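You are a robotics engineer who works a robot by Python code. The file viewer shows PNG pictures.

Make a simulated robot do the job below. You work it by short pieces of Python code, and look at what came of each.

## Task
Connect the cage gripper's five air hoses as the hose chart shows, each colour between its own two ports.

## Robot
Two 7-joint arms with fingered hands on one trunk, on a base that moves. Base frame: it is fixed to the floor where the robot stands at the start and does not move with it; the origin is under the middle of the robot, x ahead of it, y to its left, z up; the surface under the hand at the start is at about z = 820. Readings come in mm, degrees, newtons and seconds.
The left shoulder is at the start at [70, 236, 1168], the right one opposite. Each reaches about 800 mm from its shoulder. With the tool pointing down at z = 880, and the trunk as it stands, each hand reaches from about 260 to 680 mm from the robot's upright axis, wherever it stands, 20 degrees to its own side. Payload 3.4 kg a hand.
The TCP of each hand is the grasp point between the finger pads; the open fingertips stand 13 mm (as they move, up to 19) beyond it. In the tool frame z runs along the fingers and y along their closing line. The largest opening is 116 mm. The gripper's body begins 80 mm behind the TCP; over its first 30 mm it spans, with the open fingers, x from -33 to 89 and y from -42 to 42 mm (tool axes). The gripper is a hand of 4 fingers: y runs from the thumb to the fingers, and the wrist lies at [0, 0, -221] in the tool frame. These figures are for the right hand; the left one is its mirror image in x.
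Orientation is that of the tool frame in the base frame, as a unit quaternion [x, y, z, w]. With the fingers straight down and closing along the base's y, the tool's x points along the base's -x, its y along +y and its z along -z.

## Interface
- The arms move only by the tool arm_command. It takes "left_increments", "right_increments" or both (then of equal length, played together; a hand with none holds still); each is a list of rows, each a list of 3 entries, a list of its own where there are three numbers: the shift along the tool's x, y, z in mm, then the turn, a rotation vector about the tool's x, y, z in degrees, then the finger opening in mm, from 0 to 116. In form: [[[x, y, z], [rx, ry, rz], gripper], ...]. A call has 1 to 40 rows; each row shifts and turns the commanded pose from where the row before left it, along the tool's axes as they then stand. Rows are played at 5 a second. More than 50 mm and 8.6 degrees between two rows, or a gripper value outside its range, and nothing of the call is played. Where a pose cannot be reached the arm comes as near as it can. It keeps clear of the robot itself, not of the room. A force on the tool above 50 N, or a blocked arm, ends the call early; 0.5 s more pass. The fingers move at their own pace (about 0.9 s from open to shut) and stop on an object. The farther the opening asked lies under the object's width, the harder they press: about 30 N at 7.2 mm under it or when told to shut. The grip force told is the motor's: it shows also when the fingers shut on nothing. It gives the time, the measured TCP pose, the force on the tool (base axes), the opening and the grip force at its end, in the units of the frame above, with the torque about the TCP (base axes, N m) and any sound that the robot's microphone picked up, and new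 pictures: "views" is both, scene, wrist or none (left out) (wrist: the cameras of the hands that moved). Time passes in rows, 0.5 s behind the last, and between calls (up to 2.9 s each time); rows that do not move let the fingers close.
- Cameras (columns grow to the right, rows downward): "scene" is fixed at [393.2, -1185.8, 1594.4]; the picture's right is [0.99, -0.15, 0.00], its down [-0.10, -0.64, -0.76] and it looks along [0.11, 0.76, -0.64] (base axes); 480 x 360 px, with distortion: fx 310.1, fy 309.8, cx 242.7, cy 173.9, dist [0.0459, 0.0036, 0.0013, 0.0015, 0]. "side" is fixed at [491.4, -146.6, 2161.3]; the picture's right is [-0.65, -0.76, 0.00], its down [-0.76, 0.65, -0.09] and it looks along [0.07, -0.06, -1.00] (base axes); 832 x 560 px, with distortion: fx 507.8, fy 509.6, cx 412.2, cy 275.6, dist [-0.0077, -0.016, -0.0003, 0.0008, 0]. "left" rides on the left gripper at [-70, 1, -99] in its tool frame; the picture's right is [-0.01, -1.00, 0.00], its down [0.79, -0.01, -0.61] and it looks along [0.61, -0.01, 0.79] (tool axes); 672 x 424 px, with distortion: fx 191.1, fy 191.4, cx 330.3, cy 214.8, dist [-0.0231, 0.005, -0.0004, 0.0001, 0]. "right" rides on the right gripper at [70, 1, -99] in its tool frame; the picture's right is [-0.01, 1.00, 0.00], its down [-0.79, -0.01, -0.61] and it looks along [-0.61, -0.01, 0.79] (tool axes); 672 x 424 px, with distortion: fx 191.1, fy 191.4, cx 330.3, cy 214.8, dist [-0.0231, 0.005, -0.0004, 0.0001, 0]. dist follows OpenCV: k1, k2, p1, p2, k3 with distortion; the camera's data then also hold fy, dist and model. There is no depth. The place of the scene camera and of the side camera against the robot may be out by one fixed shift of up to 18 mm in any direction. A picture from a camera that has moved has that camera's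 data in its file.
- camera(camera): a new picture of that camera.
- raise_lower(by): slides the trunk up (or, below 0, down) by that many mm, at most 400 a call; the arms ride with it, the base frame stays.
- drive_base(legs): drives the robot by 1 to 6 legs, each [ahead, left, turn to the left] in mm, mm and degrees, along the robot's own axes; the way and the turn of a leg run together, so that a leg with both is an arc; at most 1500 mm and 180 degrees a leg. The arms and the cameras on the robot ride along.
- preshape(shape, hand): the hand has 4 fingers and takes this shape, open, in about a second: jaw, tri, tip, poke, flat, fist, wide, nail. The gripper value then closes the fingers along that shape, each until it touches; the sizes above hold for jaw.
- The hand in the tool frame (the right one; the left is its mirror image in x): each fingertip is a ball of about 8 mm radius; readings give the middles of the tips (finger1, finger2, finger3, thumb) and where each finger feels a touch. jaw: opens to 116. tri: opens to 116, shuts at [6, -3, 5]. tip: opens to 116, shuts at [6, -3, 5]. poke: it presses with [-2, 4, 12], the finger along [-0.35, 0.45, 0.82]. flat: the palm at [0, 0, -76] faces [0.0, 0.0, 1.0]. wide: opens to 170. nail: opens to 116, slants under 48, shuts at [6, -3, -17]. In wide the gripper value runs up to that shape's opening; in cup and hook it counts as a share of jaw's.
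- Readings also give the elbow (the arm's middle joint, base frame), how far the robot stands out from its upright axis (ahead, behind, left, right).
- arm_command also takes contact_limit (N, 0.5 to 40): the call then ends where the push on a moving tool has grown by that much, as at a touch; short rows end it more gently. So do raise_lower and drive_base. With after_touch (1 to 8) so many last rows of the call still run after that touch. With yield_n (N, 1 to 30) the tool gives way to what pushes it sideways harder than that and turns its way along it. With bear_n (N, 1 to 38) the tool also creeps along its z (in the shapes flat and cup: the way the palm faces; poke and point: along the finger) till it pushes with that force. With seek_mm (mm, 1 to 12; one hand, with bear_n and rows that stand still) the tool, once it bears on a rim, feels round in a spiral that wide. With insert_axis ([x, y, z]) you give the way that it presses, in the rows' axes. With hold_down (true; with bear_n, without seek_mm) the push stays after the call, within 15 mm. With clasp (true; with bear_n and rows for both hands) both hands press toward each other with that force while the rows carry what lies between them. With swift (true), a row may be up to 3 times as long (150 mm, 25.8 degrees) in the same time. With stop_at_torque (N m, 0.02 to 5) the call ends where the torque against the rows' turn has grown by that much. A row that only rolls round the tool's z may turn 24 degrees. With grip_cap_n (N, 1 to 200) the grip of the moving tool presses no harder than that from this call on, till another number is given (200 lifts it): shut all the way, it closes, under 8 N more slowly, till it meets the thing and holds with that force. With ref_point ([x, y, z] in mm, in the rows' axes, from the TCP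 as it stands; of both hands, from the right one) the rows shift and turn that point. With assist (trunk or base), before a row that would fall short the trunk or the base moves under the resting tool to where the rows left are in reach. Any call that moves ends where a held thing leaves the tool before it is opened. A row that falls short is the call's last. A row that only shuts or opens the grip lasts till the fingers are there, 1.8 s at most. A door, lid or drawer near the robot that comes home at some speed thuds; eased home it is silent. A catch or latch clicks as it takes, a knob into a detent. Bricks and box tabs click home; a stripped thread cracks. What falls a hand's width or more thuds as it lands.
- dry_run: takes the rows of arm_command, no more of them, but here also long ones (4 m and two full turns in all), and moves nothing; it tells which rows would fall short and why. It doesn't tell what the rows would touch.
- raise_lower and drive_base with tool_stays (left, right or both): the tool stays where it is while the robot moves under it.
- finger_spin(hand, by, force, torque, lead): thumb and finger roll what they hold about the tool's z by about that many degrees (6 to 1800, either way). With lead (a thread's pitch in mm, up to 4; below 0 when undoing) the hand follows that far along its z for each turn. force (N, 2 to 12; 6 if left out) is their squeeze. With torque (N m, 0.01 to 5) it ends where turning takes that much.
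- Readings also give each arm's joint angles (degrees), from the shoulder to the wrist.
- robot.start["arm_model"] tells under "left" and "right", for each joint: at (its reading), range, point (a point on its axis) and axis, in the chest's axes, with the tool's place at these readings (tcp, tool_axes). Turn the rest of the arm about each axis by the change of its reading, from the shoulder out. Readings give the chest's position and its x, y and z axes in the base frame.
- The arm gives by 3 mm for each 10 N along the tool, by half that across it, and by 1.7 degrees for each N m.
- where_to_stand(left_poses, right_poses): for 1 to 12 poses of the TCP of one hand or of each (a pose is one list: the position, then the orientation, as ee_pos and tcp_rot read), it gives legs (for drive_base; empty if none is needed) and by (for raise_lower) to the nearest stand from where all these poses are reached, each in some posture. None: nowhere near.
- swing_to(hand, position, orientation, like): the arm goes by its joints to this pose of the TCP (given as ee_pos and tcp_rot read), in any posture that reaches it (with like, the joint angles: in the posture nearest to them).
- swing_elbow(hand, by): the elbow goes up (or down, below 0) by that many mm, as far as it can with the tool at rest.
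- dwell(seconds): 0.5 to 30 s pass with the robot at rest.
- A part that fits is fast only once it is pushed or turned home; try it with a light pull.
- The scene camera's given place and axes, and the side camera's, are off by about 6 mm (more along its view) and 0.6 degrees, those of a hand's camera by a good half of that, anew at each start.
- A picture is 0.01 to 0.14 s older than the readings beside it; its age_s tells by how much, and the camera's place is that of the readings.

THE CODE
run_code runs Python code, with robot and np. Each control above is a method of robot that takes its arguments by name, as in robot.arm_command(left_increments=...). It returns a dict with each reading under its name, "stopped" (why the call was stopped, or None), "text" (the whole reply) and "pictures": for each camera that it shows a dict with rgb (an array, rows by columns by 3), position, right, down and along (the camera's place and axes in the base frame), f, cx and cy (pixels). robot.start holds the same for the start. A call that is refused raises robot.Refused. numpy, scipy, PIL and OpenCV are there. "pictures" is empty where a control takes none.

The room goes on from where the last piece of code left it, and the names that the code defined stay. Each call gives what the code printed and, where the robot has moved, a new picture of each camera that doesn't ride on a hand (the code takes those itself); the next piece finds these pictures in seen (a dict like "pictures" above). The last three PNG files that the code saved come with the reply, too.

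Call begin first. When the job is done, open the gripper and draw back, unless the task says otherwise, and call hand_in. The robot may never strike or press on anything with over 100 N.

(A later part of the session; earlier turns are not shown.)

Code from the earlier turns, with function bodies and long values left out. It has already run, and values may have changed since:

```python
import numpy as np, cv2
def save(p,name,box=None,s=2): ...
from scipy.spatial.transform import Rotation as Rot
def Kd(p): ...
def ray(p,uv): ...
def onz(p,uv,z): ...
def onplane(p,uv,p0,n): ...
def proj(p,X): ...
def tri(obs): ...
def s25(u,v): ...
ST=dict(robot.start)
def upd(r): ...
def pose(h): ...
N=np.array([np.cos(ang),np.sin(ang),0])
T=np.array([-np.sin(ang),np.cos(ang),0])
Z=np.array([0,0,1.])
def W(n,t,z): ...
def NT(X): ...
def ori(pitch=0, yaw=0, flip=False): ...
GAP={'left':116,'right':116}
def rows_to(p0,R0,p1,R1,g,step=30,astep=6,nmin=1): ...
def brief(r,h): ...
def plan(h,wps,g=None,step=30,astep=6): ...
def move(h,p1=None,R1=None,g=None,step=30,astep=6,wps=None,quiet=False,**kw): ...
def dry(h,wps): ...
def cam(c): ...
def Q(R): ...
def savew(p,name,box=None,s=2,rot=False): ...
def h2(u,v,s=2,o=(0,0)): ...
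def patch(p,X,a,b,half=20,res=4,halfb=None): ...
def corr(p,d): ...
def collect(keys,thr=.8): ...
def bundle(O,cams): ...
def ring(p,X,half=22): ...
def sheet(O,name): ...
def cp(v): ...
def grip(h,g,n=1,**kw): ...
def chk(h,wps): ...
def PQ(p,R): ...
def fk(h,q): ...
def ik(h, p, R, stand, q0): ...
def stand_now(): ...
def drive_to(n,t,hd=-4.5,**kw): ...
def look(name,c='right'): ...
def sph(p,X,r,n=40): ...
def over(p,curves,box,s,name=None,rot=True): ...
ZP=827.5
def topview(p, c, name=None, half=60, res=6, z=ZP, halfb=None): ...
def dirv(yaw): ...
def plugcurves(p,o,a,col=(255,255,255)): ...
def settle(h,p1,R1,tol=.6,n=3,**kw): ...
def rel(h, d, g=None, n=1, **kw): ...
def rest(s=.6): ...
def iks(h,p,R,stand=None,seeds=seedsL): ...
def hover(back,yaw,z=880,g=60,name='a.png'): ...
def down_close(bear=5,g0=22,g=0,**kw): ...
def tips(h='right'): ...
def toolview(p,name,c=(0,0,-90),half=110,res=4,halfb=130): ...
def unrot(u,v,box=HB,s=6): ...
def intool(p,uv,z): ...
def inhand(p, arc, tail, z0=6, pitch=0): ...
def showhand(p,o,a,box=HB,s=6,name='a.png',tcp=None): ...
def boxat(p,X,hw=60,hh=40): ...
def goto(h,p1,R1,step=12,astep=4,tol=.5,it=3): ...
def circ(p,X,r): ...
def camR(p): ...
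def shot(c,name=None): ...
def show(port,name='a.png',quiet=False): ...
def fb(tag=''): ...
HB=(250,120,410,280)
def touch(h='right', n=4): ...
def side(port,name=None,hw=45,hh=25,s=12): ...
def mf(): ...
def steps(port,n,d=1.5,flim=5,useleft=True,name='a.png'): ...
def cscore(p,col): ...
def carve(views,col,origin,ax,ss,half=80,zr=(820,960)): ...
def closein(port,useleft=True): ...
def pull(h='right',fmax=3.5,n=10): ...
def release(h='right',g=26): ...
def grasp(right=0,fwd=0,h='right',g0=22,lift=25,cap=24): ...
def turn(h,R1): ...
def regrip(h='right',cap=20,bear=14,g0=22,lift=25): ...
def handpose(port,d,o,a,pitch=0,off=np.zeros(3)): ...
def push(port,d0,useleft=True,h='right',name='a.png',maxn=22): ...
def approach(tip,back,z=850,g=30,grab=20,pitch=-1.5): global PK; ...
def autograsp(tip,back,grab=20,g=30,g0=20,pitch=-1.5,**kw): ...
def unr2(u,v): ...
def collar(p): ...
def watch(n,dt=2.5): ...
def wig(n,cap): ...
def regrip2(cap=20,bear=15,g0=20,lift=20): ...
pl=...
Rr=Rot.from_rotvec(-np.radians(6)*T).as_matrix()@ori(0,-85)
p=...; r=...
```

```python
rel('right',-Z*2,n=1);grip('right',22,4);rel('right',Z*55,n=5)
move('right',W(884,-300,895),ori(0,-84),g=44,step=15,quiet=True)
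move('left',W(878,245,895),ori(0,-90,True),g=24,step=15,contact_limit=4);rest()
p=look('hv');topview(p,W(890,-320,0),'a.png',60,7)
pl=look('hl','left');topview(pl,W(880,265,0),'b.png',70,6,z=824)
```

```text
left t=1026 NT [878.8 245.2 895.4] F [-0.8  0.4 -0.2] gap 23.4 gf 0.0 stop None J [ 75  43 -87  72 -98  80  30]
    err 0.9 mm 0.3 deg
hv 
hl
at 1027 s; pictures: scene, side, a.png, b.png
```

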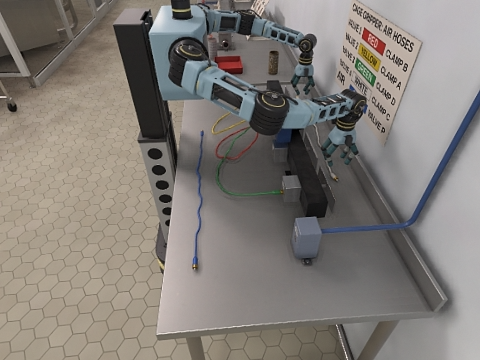

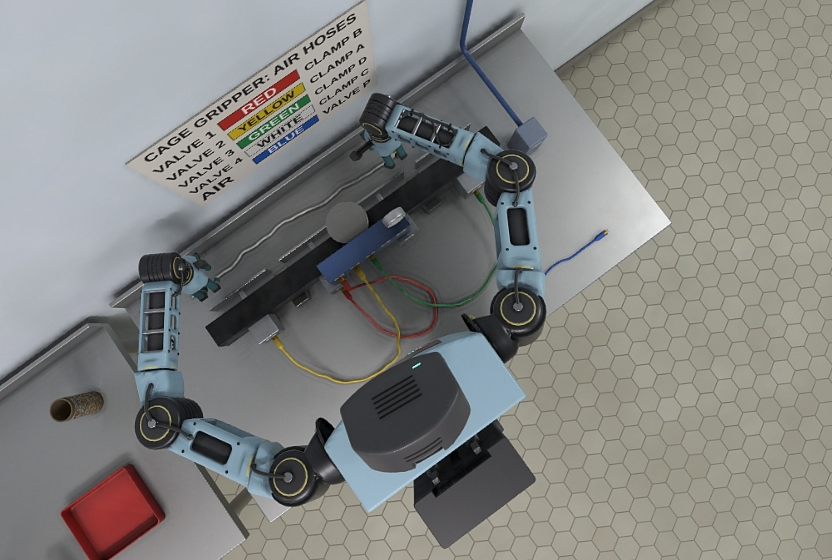

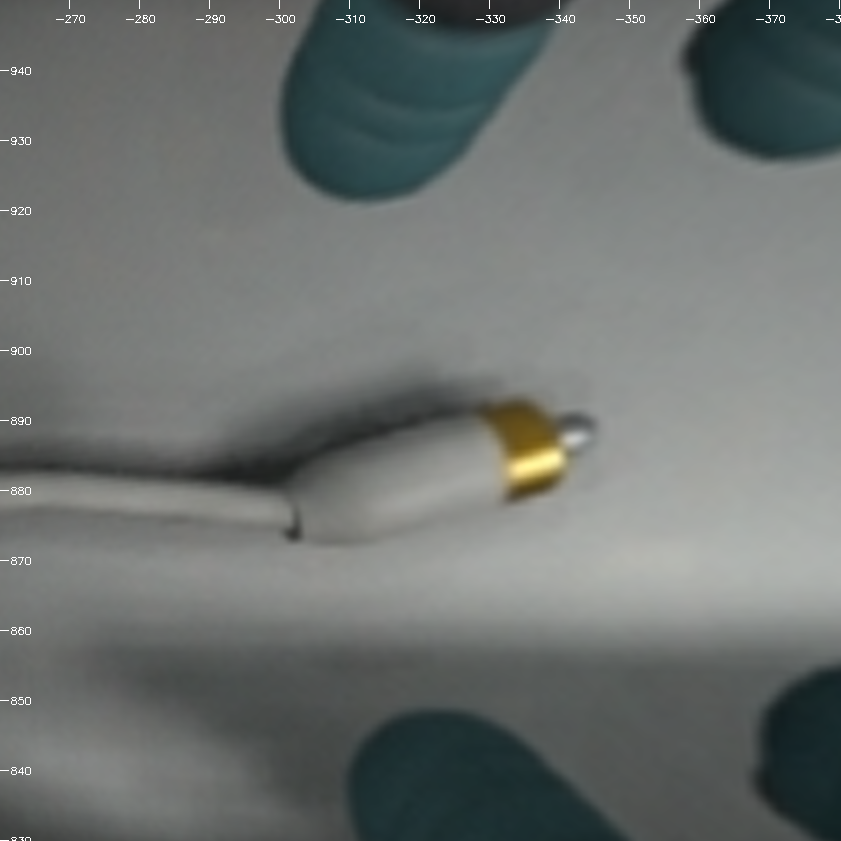

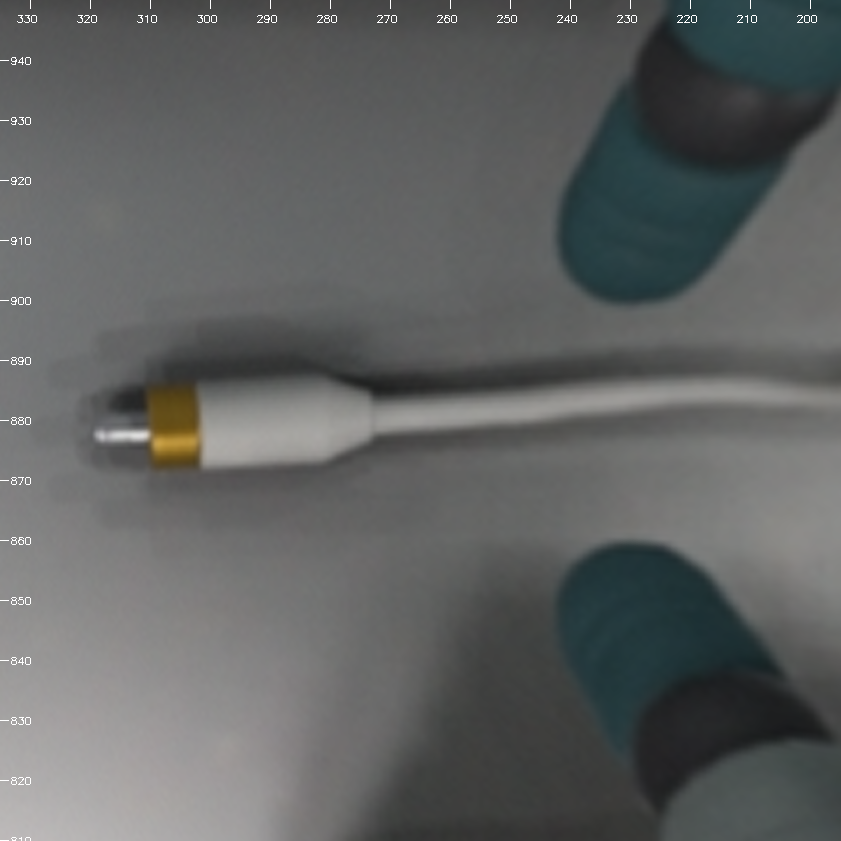

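```python
move('left',W(883,241,852),ori(0,-85,True),g=20,step=12,contact_limit=3,quiet=True);rest(.5)
r=rel('left',-Z*17,n=6,contact_limit=3);brief(r,'left')
r=grip('left',20,5,bear_n=6);brief(r,'left')
r=grip('left',0,8,bear_n=6,grip_cap_n=15);brief(r,'left');tips('left')
rel('left',Z*8,n=2)
pl=look('hl','left');savew(pl,'a.png',box=(230,110,430,310),s=5,rot=True)
move('right',W(884,-298,895),ori(-1.5,-88),g=24,step=15,quiet=True)
move('right',W(883,-298,852),ori(-1.5,-88),step=12,contact_limit=3);rest(.5)
p=look('g2');over(p,[],HB,6,'b.png')
```

```text
left t=1031 NT [882.1 241.1 834.2] F [ 1.2 -0.8  0.3] gap 19.2 gf 0.0 stop None J [  70   38  -88   64 -100   73   33]
left t=1032 NT [883.8 239.7 833.1] F [-1.8  1.6  6.1] gap 20.2 gf 0.2 stop None J [  70   37  -88   63 -100   73   32]
   > left_touch: [[-18.9, 19.2, 13.8], [18.5, 19.8, 14.1], [18.2, -19.4, 14.4], [-19.4, -18.9, 14.6]]
left t=1034 NT [883.  238.7 836.1] F [ 1.4 -0.5  7.1] gap 0.0 gf 15.2 stop None J [  70   37  -88   63 -100   73   32]
   > left_touch: [-, -, -, [-17.7, -8.2, 15.2]]
   tips [[-19.0, 10.7, 7.2], [19.0, 7.1, 5.7], [18.8, -7.3, 5.7], [-19.5, -6.5, 6.0]] touch ['left_touch: [-, -, -, [-17.7, -8.2, 15.2]]']
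hl 
right t=1039 NT [ 882.6 -298.7  852.4] F [-0.9  0.2  0.3] gap 25.1 gf 0.0 stop None J [ 67  38 -80  66  77 -77  25]
    err 0.9 mm 0.5 deg
g2
at 1040 s; pictures: scene, side, a.png, b.png
```

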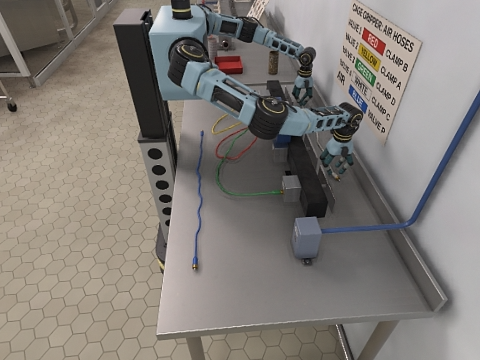

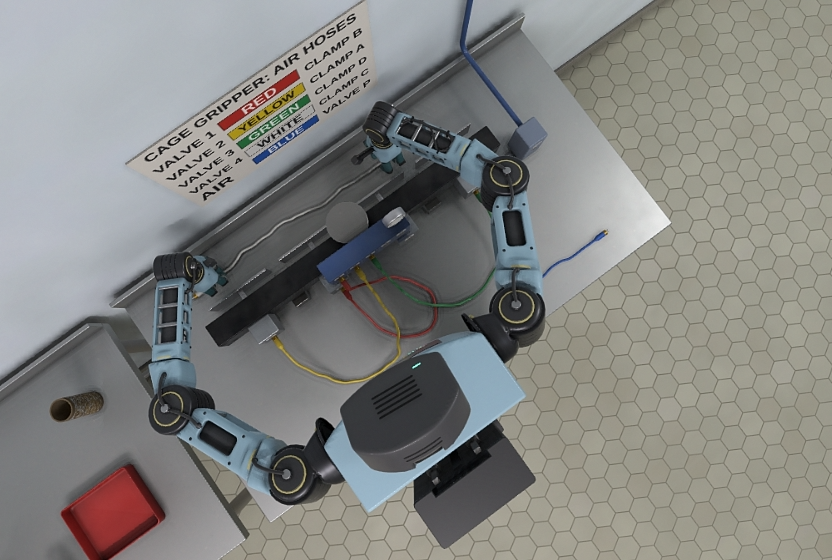

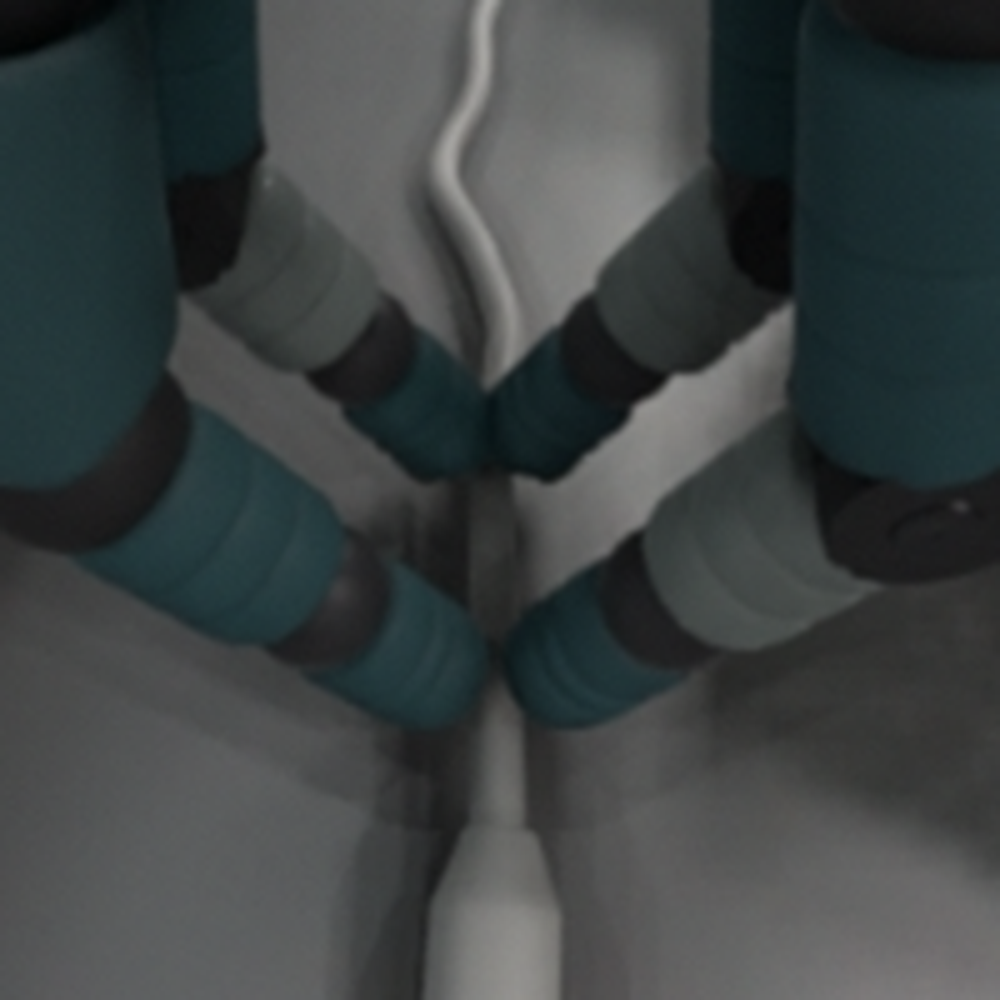

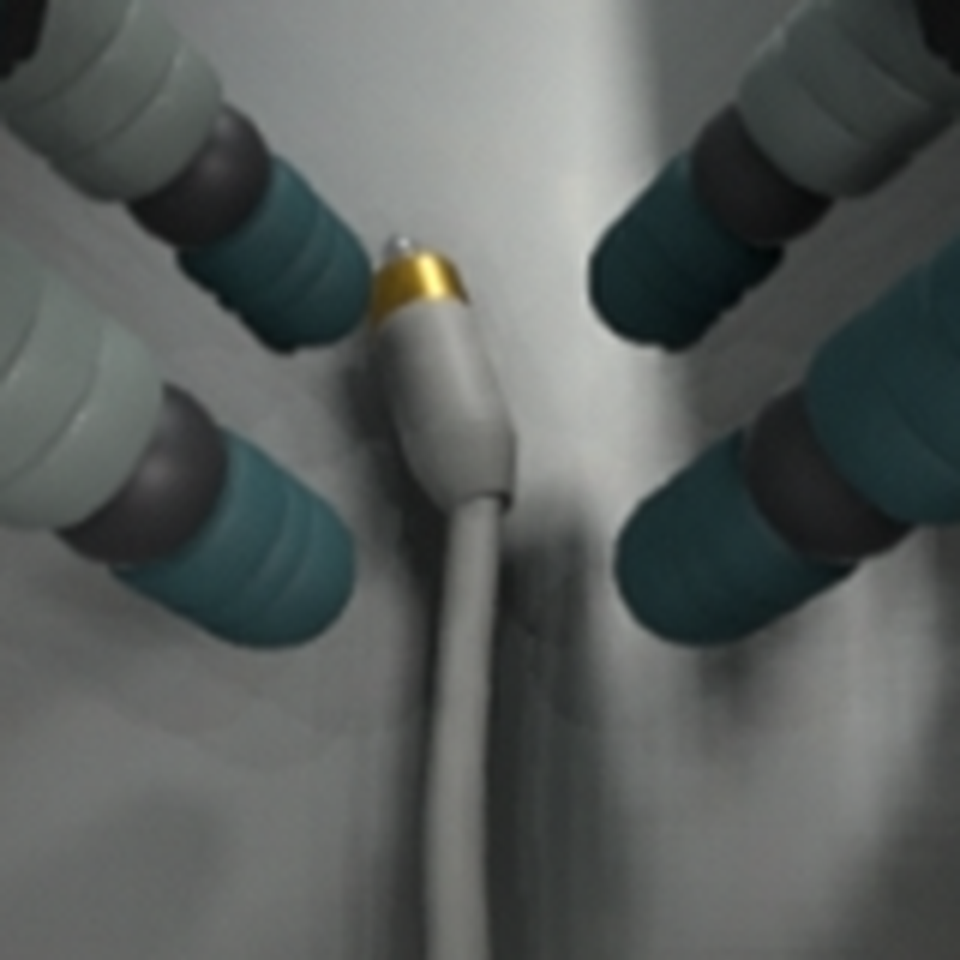

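```python
rel('right',N*2.5,g=29,n=2);rest(.5)
r=rel('right',-Z*16,n=6,contact_limit=3);brief(r,'right')
r=grip('right',29,4,bear_n=4)
for g in (22,16,10): grip('right',g,2,bear_n=4,grip_cap_n=8)
r=grip('right',0,5,bear_n=4,grip_cap_n=8);brief(r,'right')
r=grip('right',20,4);rest()
p=look('g2');over(p,[],HB,6,'b.png')
```

```text
right t=1043 NT [ 886.1 -298.8  837.3] F [-0.2 -0.1  0.1] gap 28.9 gf 0.0 stop None J [ 66  37 -81  62  77 -76  23]
right t=1049 NT [ 885.9 -298.8  835. ] F [-0.6  0.3  4.3] gap 8.1 gf 7.8 stop None J [ 65  36 -80  62  77 -76  23]
   > right_touch: [-, [-19.1, 7.3, 5.0], [-19.3, -9.0, 8.0], -]
g2
at 1052 s; pictures: scene, side, b.png
```

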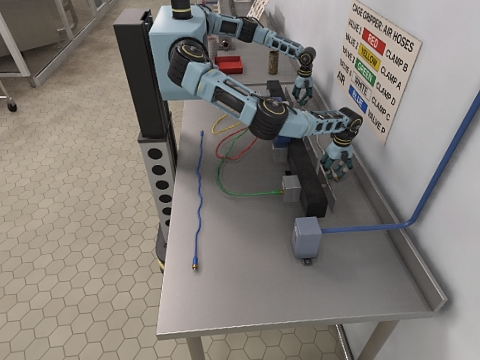

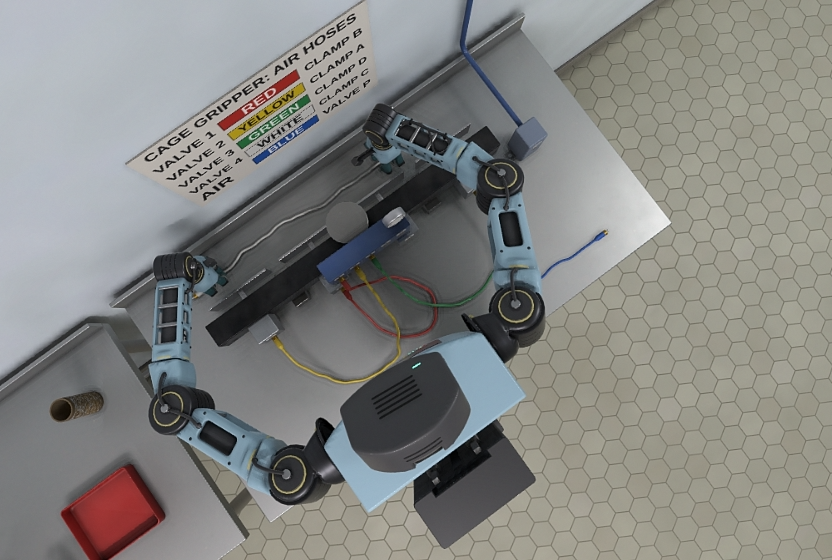

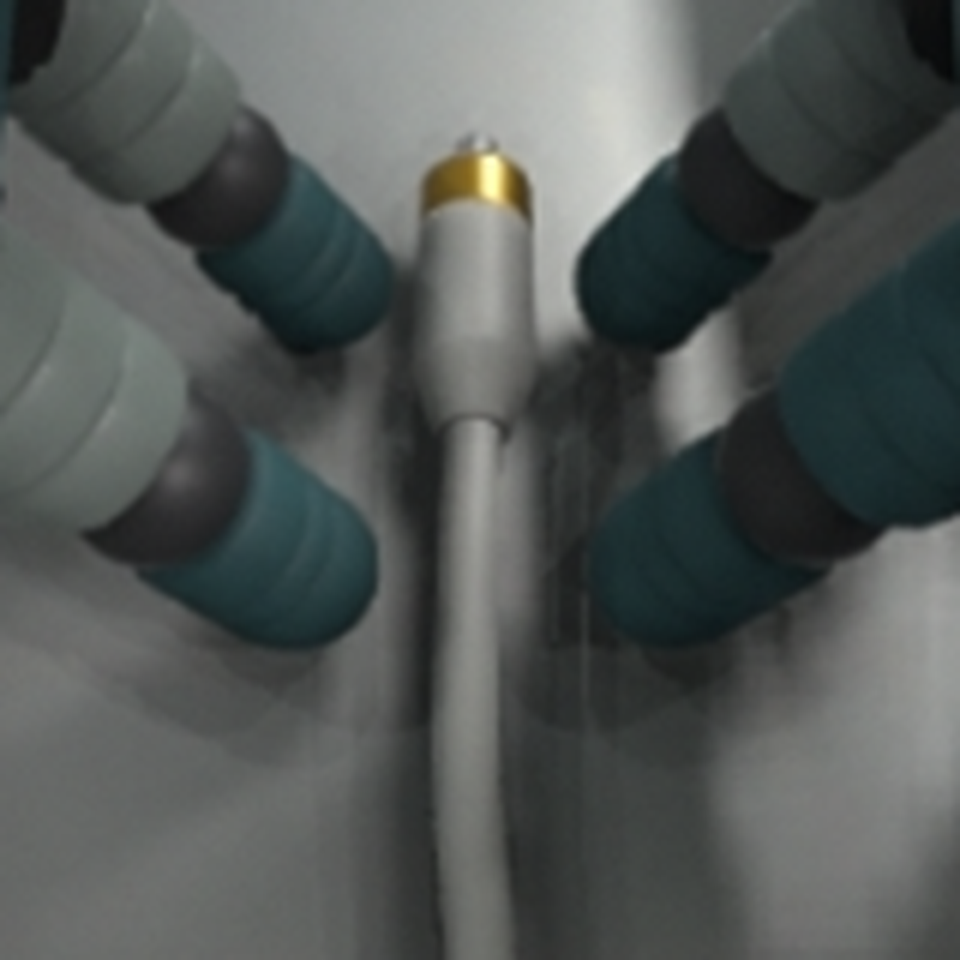

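```python
rel('right',Z*1.5-dirv(-88)*4+N*0.7,n=2);turn('right',ori(-2.2,-88))
p=regrip2(lift=14)
```

```text
right t=1055 NT [ 885.4 -295.3  834.9] F [-0.5 -2.4 14.9] gap 18.0 gf 0.0 stop None J [ 65  36 -80  61  76 -75  23]
   > right_touch: [-, [-23.2, 18.8, 14.0], [-23.4, -19.2, 14.0], -]
right t=1057 NT [ 886.9 -294.9  833.9] F [ 0.8 -0.  14.5] gap 9.7 gf 11.7 stop None J [ 65  36 -80  61  76 -75  23]
   > right_touch: [-, [-20.1, 8.9, 7.5], [-20.4, -8.4, 6.5], -]
   tips [[18.8, 8.0, 3.1], [-18.6, 12.0, 3.9], [-18.2, -12.5, 3.7], [18.6, -8.7, 3.2]] touch ['right_touch: [-, [-20.1, 8.9, 7.5], [-20.4, -8.4, 6.5], -]']
right t=1059 NT [ 887.  -294.9  833.7] F [ 1.2  0.8 14.6] gap 10.4 gf 19.8 stop None J [ 65  36 -80  61  76 -75  23]
   > right_touch: [-, [-20.0, 9.9, 7.6], [-19.2, -7.5, 6.0], -]
   tips [[18.6, 7.2, 1.8], [-18.6, 12.0, 3.9], [-18.6, -10.7, 2.8], [17.7, -7.7, 3.1]] touch ['right_touch: [-, [-20.0, 9.9, 7.6], [-19.2, -7.5, 6.0], -]']
z0 at front tips 5.1 pitch -1.5
   tips [[18.6, 7.2, 1.8], [-18.6, 12.0, 3.9], [-18.6, -10.7, 2.8], [18.3, -8.1, 2.7]] touch ['right_touch: [-, [-19.0, 7.4, 4.4], [-18.8, -7.0, 5.5], -]']
g5 
(array([476.7, 156.2]), np.float64(2436.8388929179805))
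at 1060 s; pictures: scene, side, b.png
```

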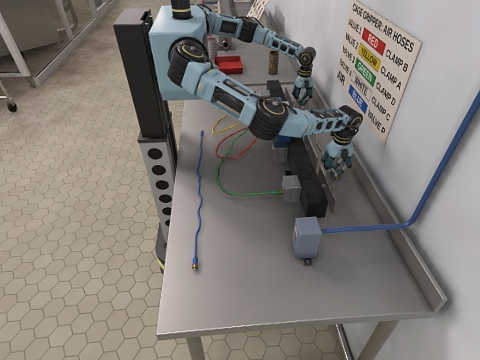

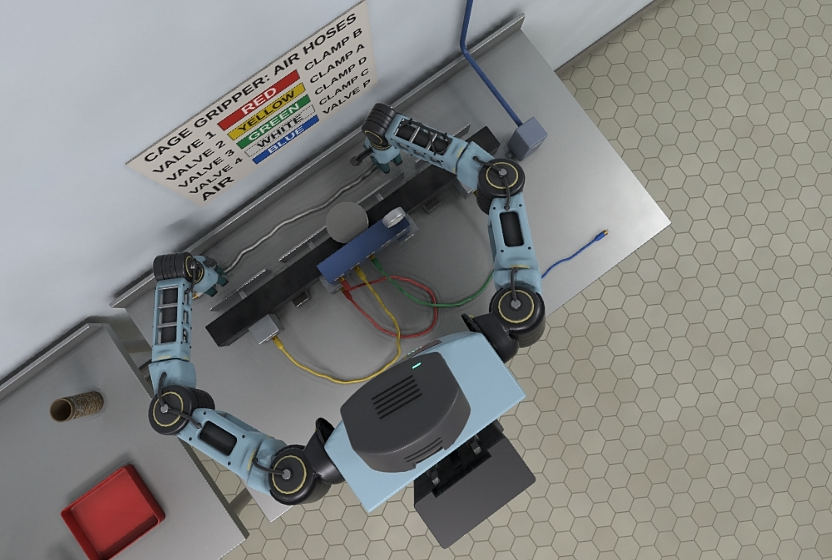

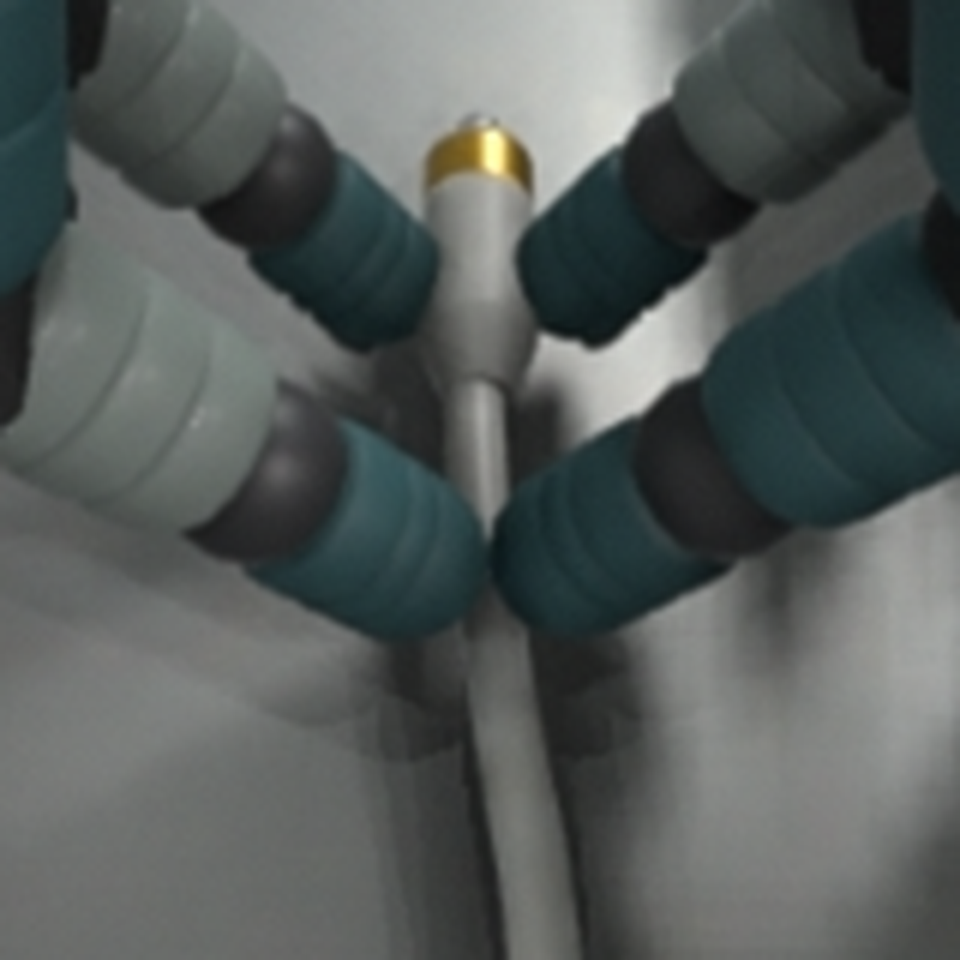

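```python
o,a=inhand(p,(479,125),(477,388),6.0,1.3);CURP='C'
def move2(pr,Rr,pl_,Rl,step=15,astep=5,**kw):
    P={'right':(pr,Rr),'left':(pl_,Rl)};n=1;S={}
    for h in P:
        p0,R0=pose(h);p1=p0 if P[h][0] is None else np.array(P[h][0],float);R1=R0 if P[h][1] is None else P[h][1];S[h]=(p0,R0,p1,R1)
        n=max(n,len(rows_to(p0,R0,p1,R1,GAP[h],step,astep)))
    rows={h+'_increments':rows_to(*S[h],GAP[h],step,astep,nmin=n) for h in P}
    assert n<=40
    d=robot.dry_run(**rows)
    if 'fall short' in d['text']: print(d['text']);return None
    r=upd(robot.arm_command(**rows,**kw));brief(r,'right');brief(r,'left');return r
pr,_=pose('right');pl_,_=pose('left')
r=move2(pr+Z*100+T*5,None,pl_+Z*105-T*15,None,step=10,contact_limit=4)
p=look('g5');over(p,[],HB,6,'b.png');pl=look('hl','left');savew(pl,'a.png',rot=True)
```

```text
front [-40.6   0.4   5.6] tail [-5.7  0.9  6.4] len 34.9 yaw -0.8
right t=1065 NT [ 885.1 -290.2  941.2] F [ 0.4 -0.7  0.4] gap 9.8 gf 20.1 stop None J [ 73  41 -75  73  79 -88  28]
   > right_touch: [-, [-19.6, 7.5, 4.5], [-19.1, -6.1, 5.0], -]
left t=1065 NT [882.2 224.  945.2] F [-0.3 -0.  -0.5] gap 0.0 gf 15.3 stop None J [ 79  42 -85  75 -97  86  38]
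   > right_touch: [-, [-19.6, 7.5, 4.5], [-19.1, -6.1, 5.0], -]
g5 
hl
at 1066 s; pictures: scene, side, b.png, a.png
```

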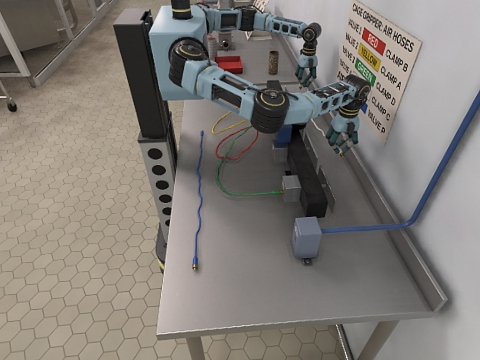

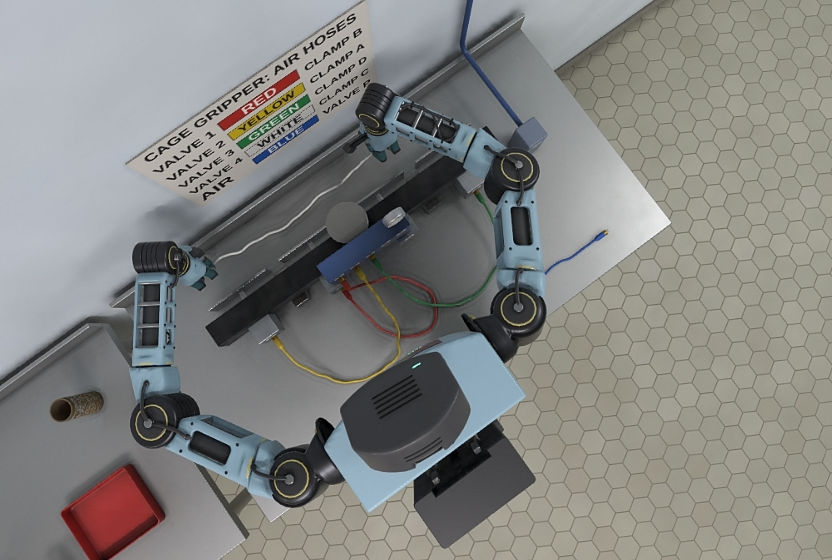

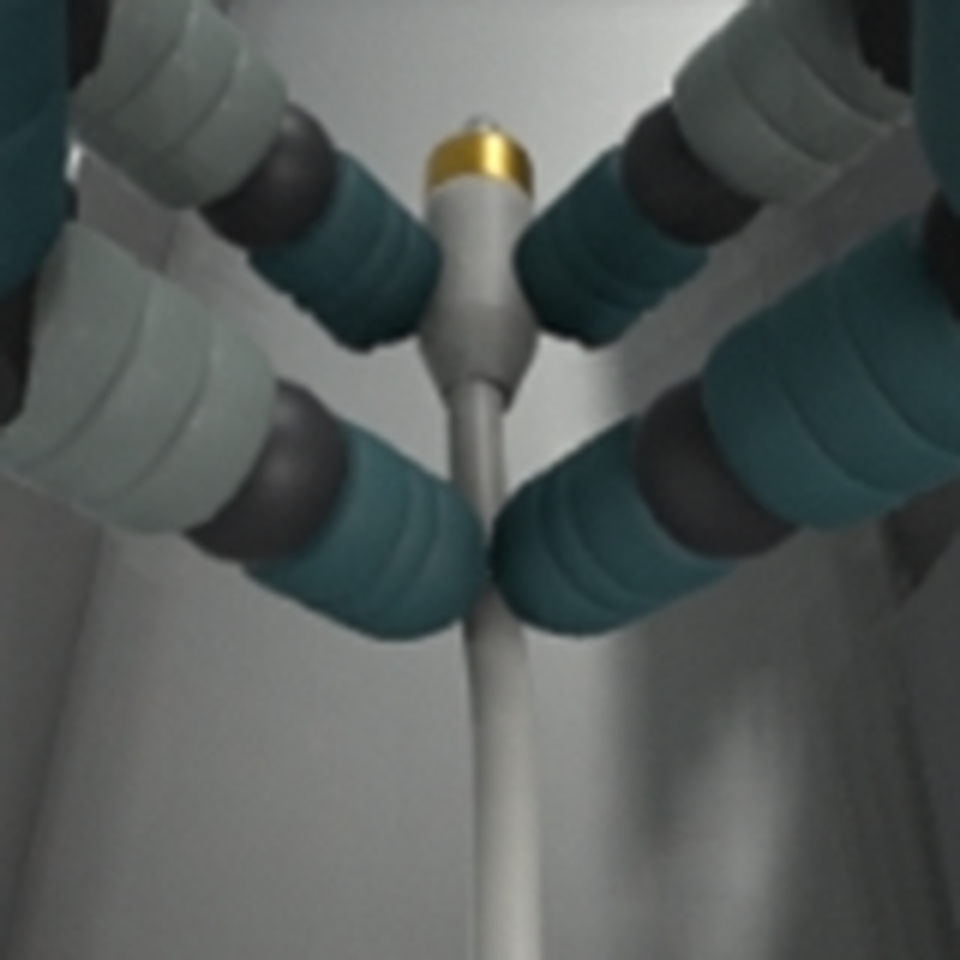

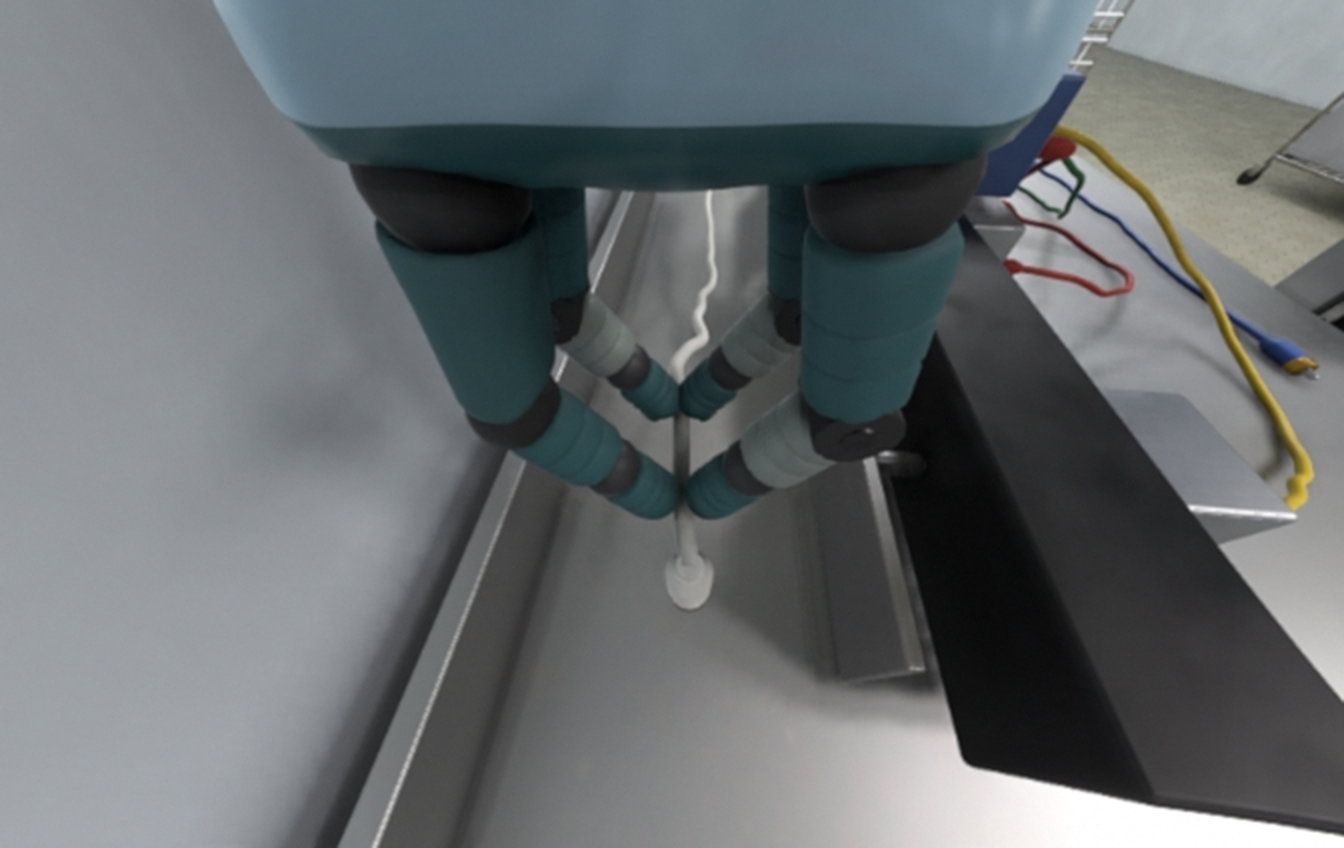

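```python
r=upd(robot.raise_lower(by=180));brief(r,'right');brief(r,'left')
pr,_=pose('right');pl_,_=pose('left')
r=move2(pr+Z*50-N*30,None,pl_+Z*50-N*30,None,step=15)
p=look('g5');over(p,[],HB,6,'b.png');print(collar(p))
r=robot.camera(camera='scene');savew(r['pictures']['scene'],'a.png',box=(200,0,420,200),s=5)
```

```text
right t=1072 NT [ 886.3 -289.5 1119.9] F [ 0.5  0.9 -0.1] gap 9.8 gf 20.0 stop None J [ 74  42 -77  73  80 -87  28]
   > right_touch: [-, [-19.0, 7.3, 4.5], [-18.4, -6.1, 5.9], -]
left t=1072 NT [ 880.6  223.2 1124.3] F [ 1.   0.4 -1.2] gap 0.0 gf 14.4 stop None J [ 80  42 -86  75 -97  86  38]
   > right_touch: [-, [-19.0, 7.3, 4.5], [-18.4, -6.1, 5.9], -]
right t=1074 NT [ 857.8 -292.2 1171.1] F [ 0.3  0.9 -0.8] gap 9.8 gf 19.5 stop None J [ 77  48 -74  85  82 -94  34]
   > right_touch: [-, [-19.9, 7.7, 5.3], [-19.1, -5.8, 5.1], -]
left t=1074 NT [ 852.2  224.2 1175.8] F [-0.4 -0.7 -0.3] gap 0.0 gf 15.0 stop None J [ 84  48 -84  87 -94  92  43]
   > right_touch: [-, [-19.9, 7.7, 5.3], [-19.1, -5.8, 5.1], -]
g5 
(array([477.3, 161.6]), np.float64(2316.7208969471853))
at 1075 s; pictures: scene, side, b.png, a.png
```

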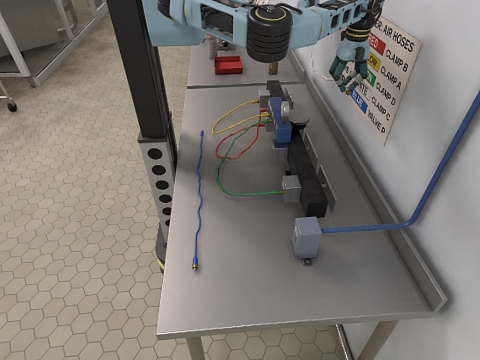

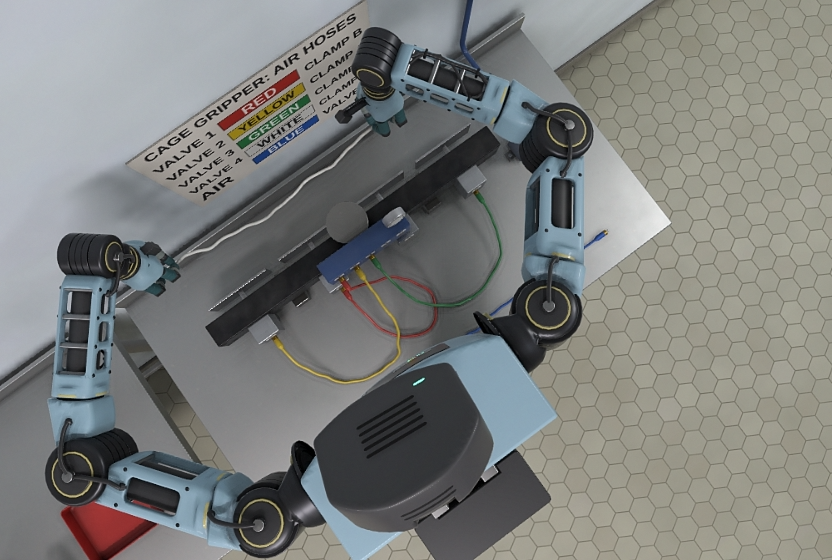

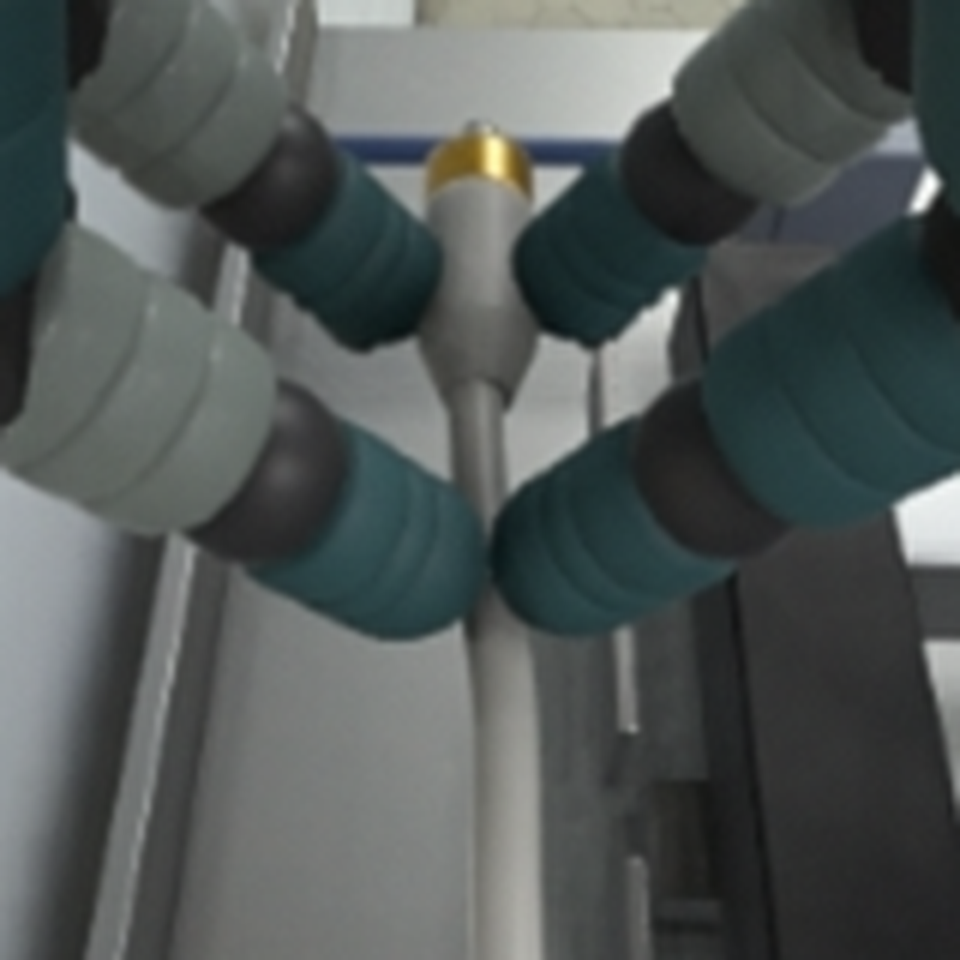

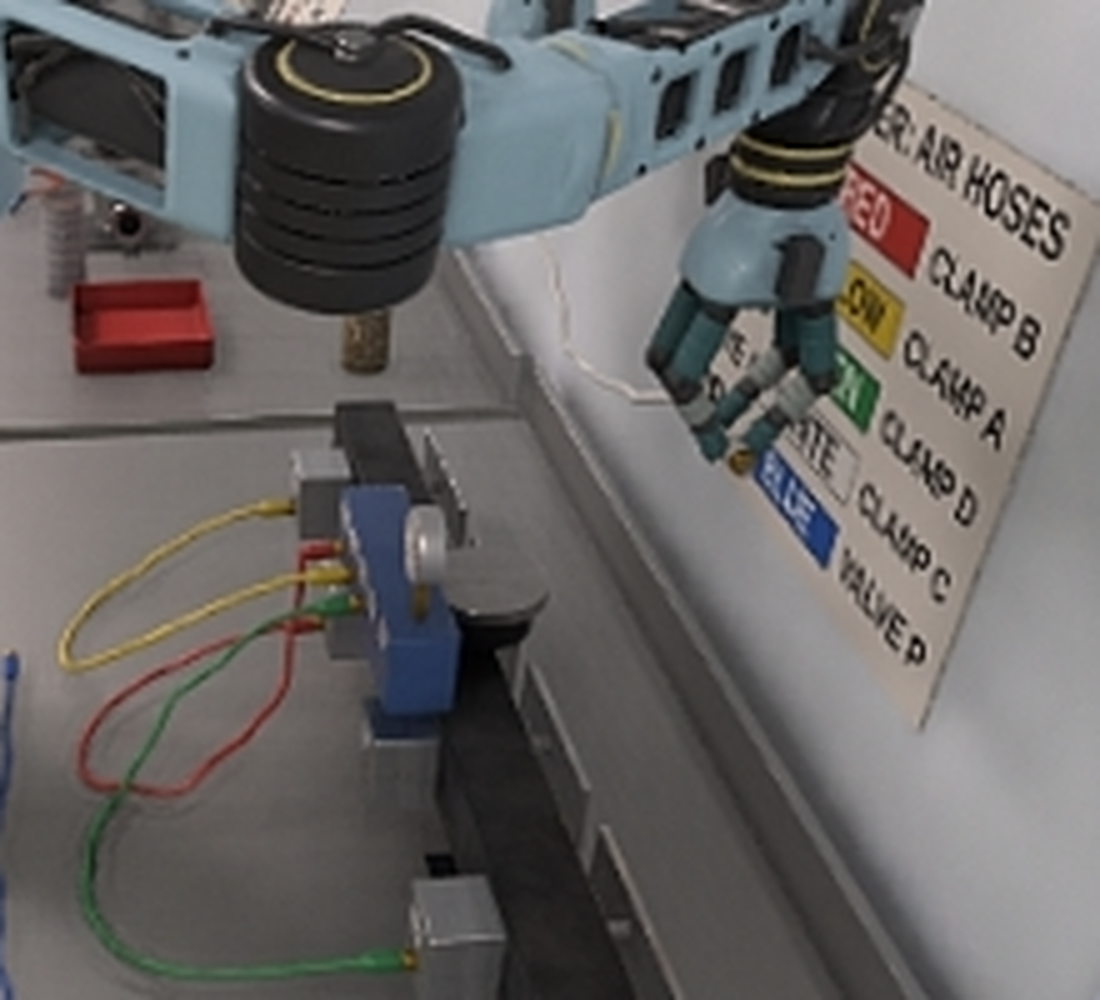

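```python
drive_to(72,-35)
r=move2(W(520,-290,1165),ori(-1,-80),W(500,215,1175),ori(0,-85,True),step=15)
r=upd(robot.raise_lower(by=-180));brief(r,'right');brief(r,'left')
p=look('g5');over(p,[],HB,6,'b.png');print(collar(p))
```

```text
base [ 76.2 -36.9   0. ] -4.2 None
right t=1082 NT [ 519.6 -290.7 1166.4] F [ 0.9 -0.1 -0.1] gap 9.8 gf 20.3 stop None J [ 72  64 -73 113  84 -93  38]
   > right_touch: [-, [-19.0, 7.0, 5.0], [-18.3, -5.3, 5.7], -]
left t=1082 NT [ 499.2  214.  1173.2] F [ 0.4 -0.8  0.7] gap 0.0 gf 15.2 stop None J [ 81  64 -82 117 -94  91  58]
   > right_touch: [-, [-19.0, 7.0, 5.0], [-18.3, -5.3, 5.7], -]
right t=1086 NT [ 518.5 -289.6  986.1] F [-0.3  0.5 -0.4] gap 9.9 gf 20.0 stop None J [ 73  64 -74 113  84 -92  38]
   > right_touch: [-, [-18.9, 5.9, 4.6], [-18.9, -6.3, 4.7], -]
left t=1086 NT [500.1 213.9 994.9] F [-0.4 -0.  -0.6] gap 0.0 gf 15.1 stop None J [ 82  64 -84 117 -94  91  58]
   > right_touch: [-, [-18.9, 5.9, 4.6], [-18.9, -6.3, 4.7], -]
g5 C(-0.0,1.9) P(-0.5,1.3)
(array([477.9, 163.3]), np.float64(2330.6177238569207))
at 1086 s; pictures: scene, side, b.png
```

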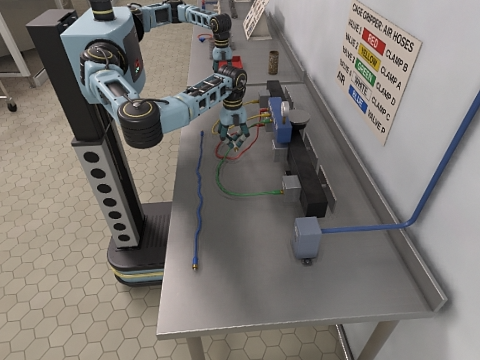

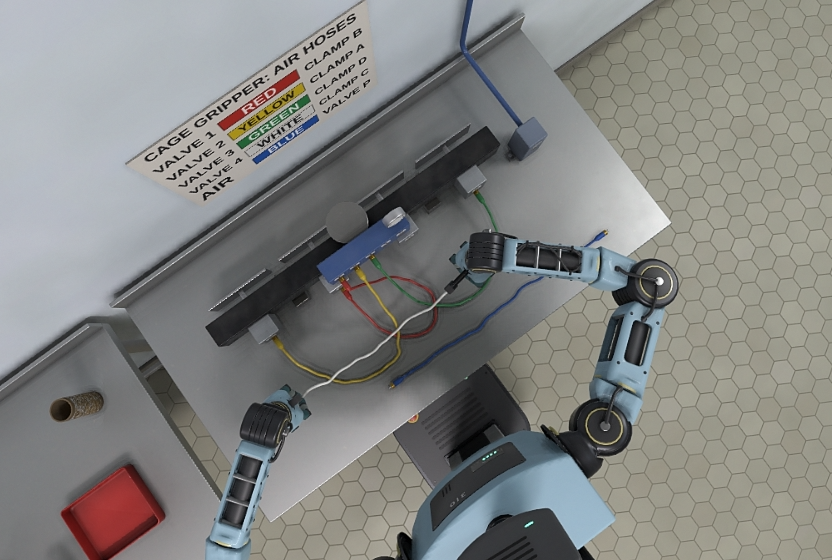

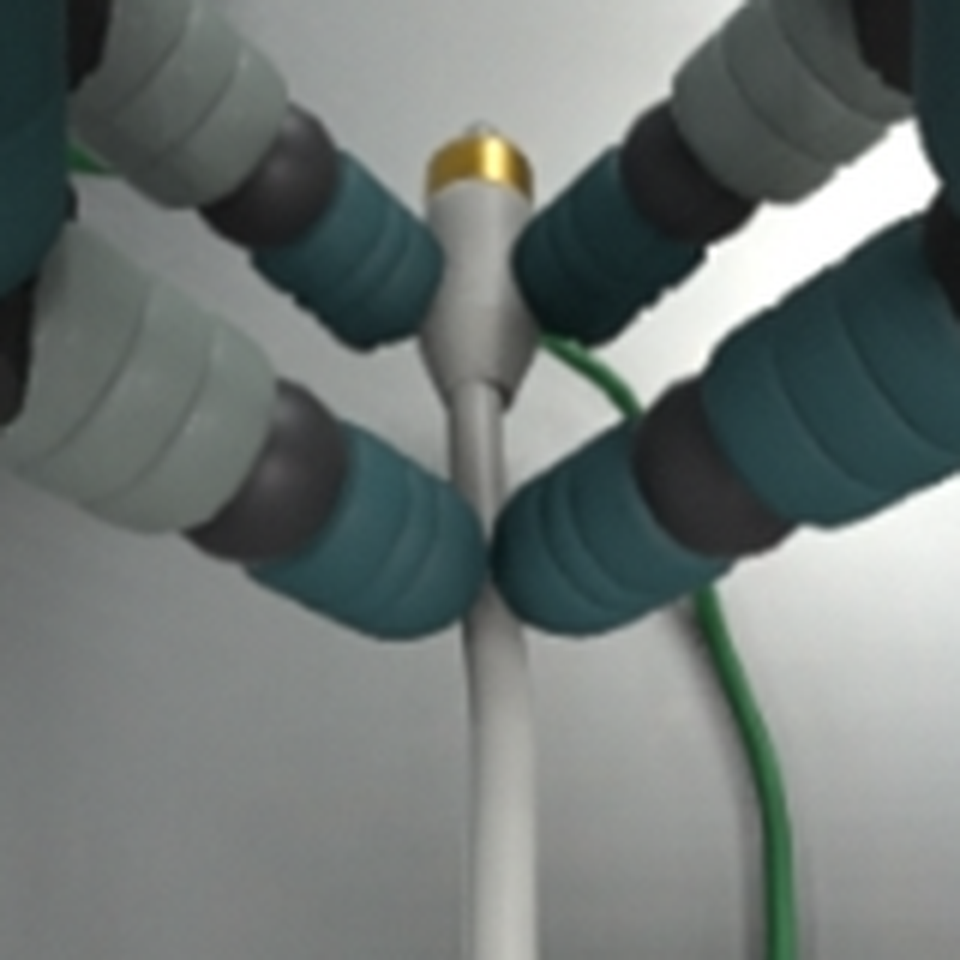

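```python
o,a=inhand(p,(480,134),(477,392),7.2,0.1)
r=move2(W(550,-265,930),ori(1,-35),W(440,160,985),ori(0,-85,True),step=20,astep=6)
hp=handpose('C',45,o,a,2.5)
r=move2(hp[0],hp[1],W(425,150,960),ori(0,-85,True),step=15,astep=5)
p=look('g5');over(p,[],HB,6,'b.png');print(collar(p));e=show('C','a.png');tips()
```

```text
front [-40.8   0.2   7.2] tail [-5.8  0.9  7.2] len 35.0 yaw -1.0
right t=1088 NT [ 550.5 -265.7  929.3] F [-0.3 -0.3 -0.4] gap 9.9 gf 20.0 stop None J [ 69  54 -78 104  76 -87  -6]
   > right_touch: [-, [-18.4, 7.2, 5.4], [-18.8, -6.3, 5.2], -]
left t=1088 NT [439.4 160.1 985.3] F [0.3 0.1 0.3] gap 0.0 gf 14.7 stop None J [ 80  61 -84 130 -96  91  73]
   > right_touch: [-, [-18.4, 7.2, 5.4], [-18.8, -6.3, 5.2], -]
right t=1091 NT [ 582.  -225.8  880. ] F [ 0.1 -0.2 -0.5] gap 9.9 gf 20.2 stop None J [ 69  44 -85  93  73 -80 -42]
   > right_touch: [-, [-18.2, 7.0, 4.9], [-18.7, -5.7, 5.0], -]
left t=1091 NT [424.3 150.9 960.2] F [ 0.4  0.4 -0.3] gap 0.0 gf 15.4 stop None J [  77   60  -86  133 -100   88   77]
   > right_touch: [-, [-18.2, 7.0, 4.9], [-18.7, -5.7, 5.0], -]
g5 C(-0.6,0.1)
(array([480. , 166.5]), np.float64(2632.5683999728444))
cur C(-0.7,-0.0)
pin tip - ring [-35.2  -0.3  -0.3] score 0.99 yaw 0.6 pitch 2.4
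   tips [[18.6, 7.2, 1.8], [-19.7, 11.2, 3.6], [-18.6, -10.7, 2.8], [19.3, -8.1, 1.4]] touch ['right_touch: [-, [-18.2, 7.0, 4.9], [-18.7, -5.7, 5.0], -]']
at 1093 s; pictures: scene, side, b.png, a.png
```

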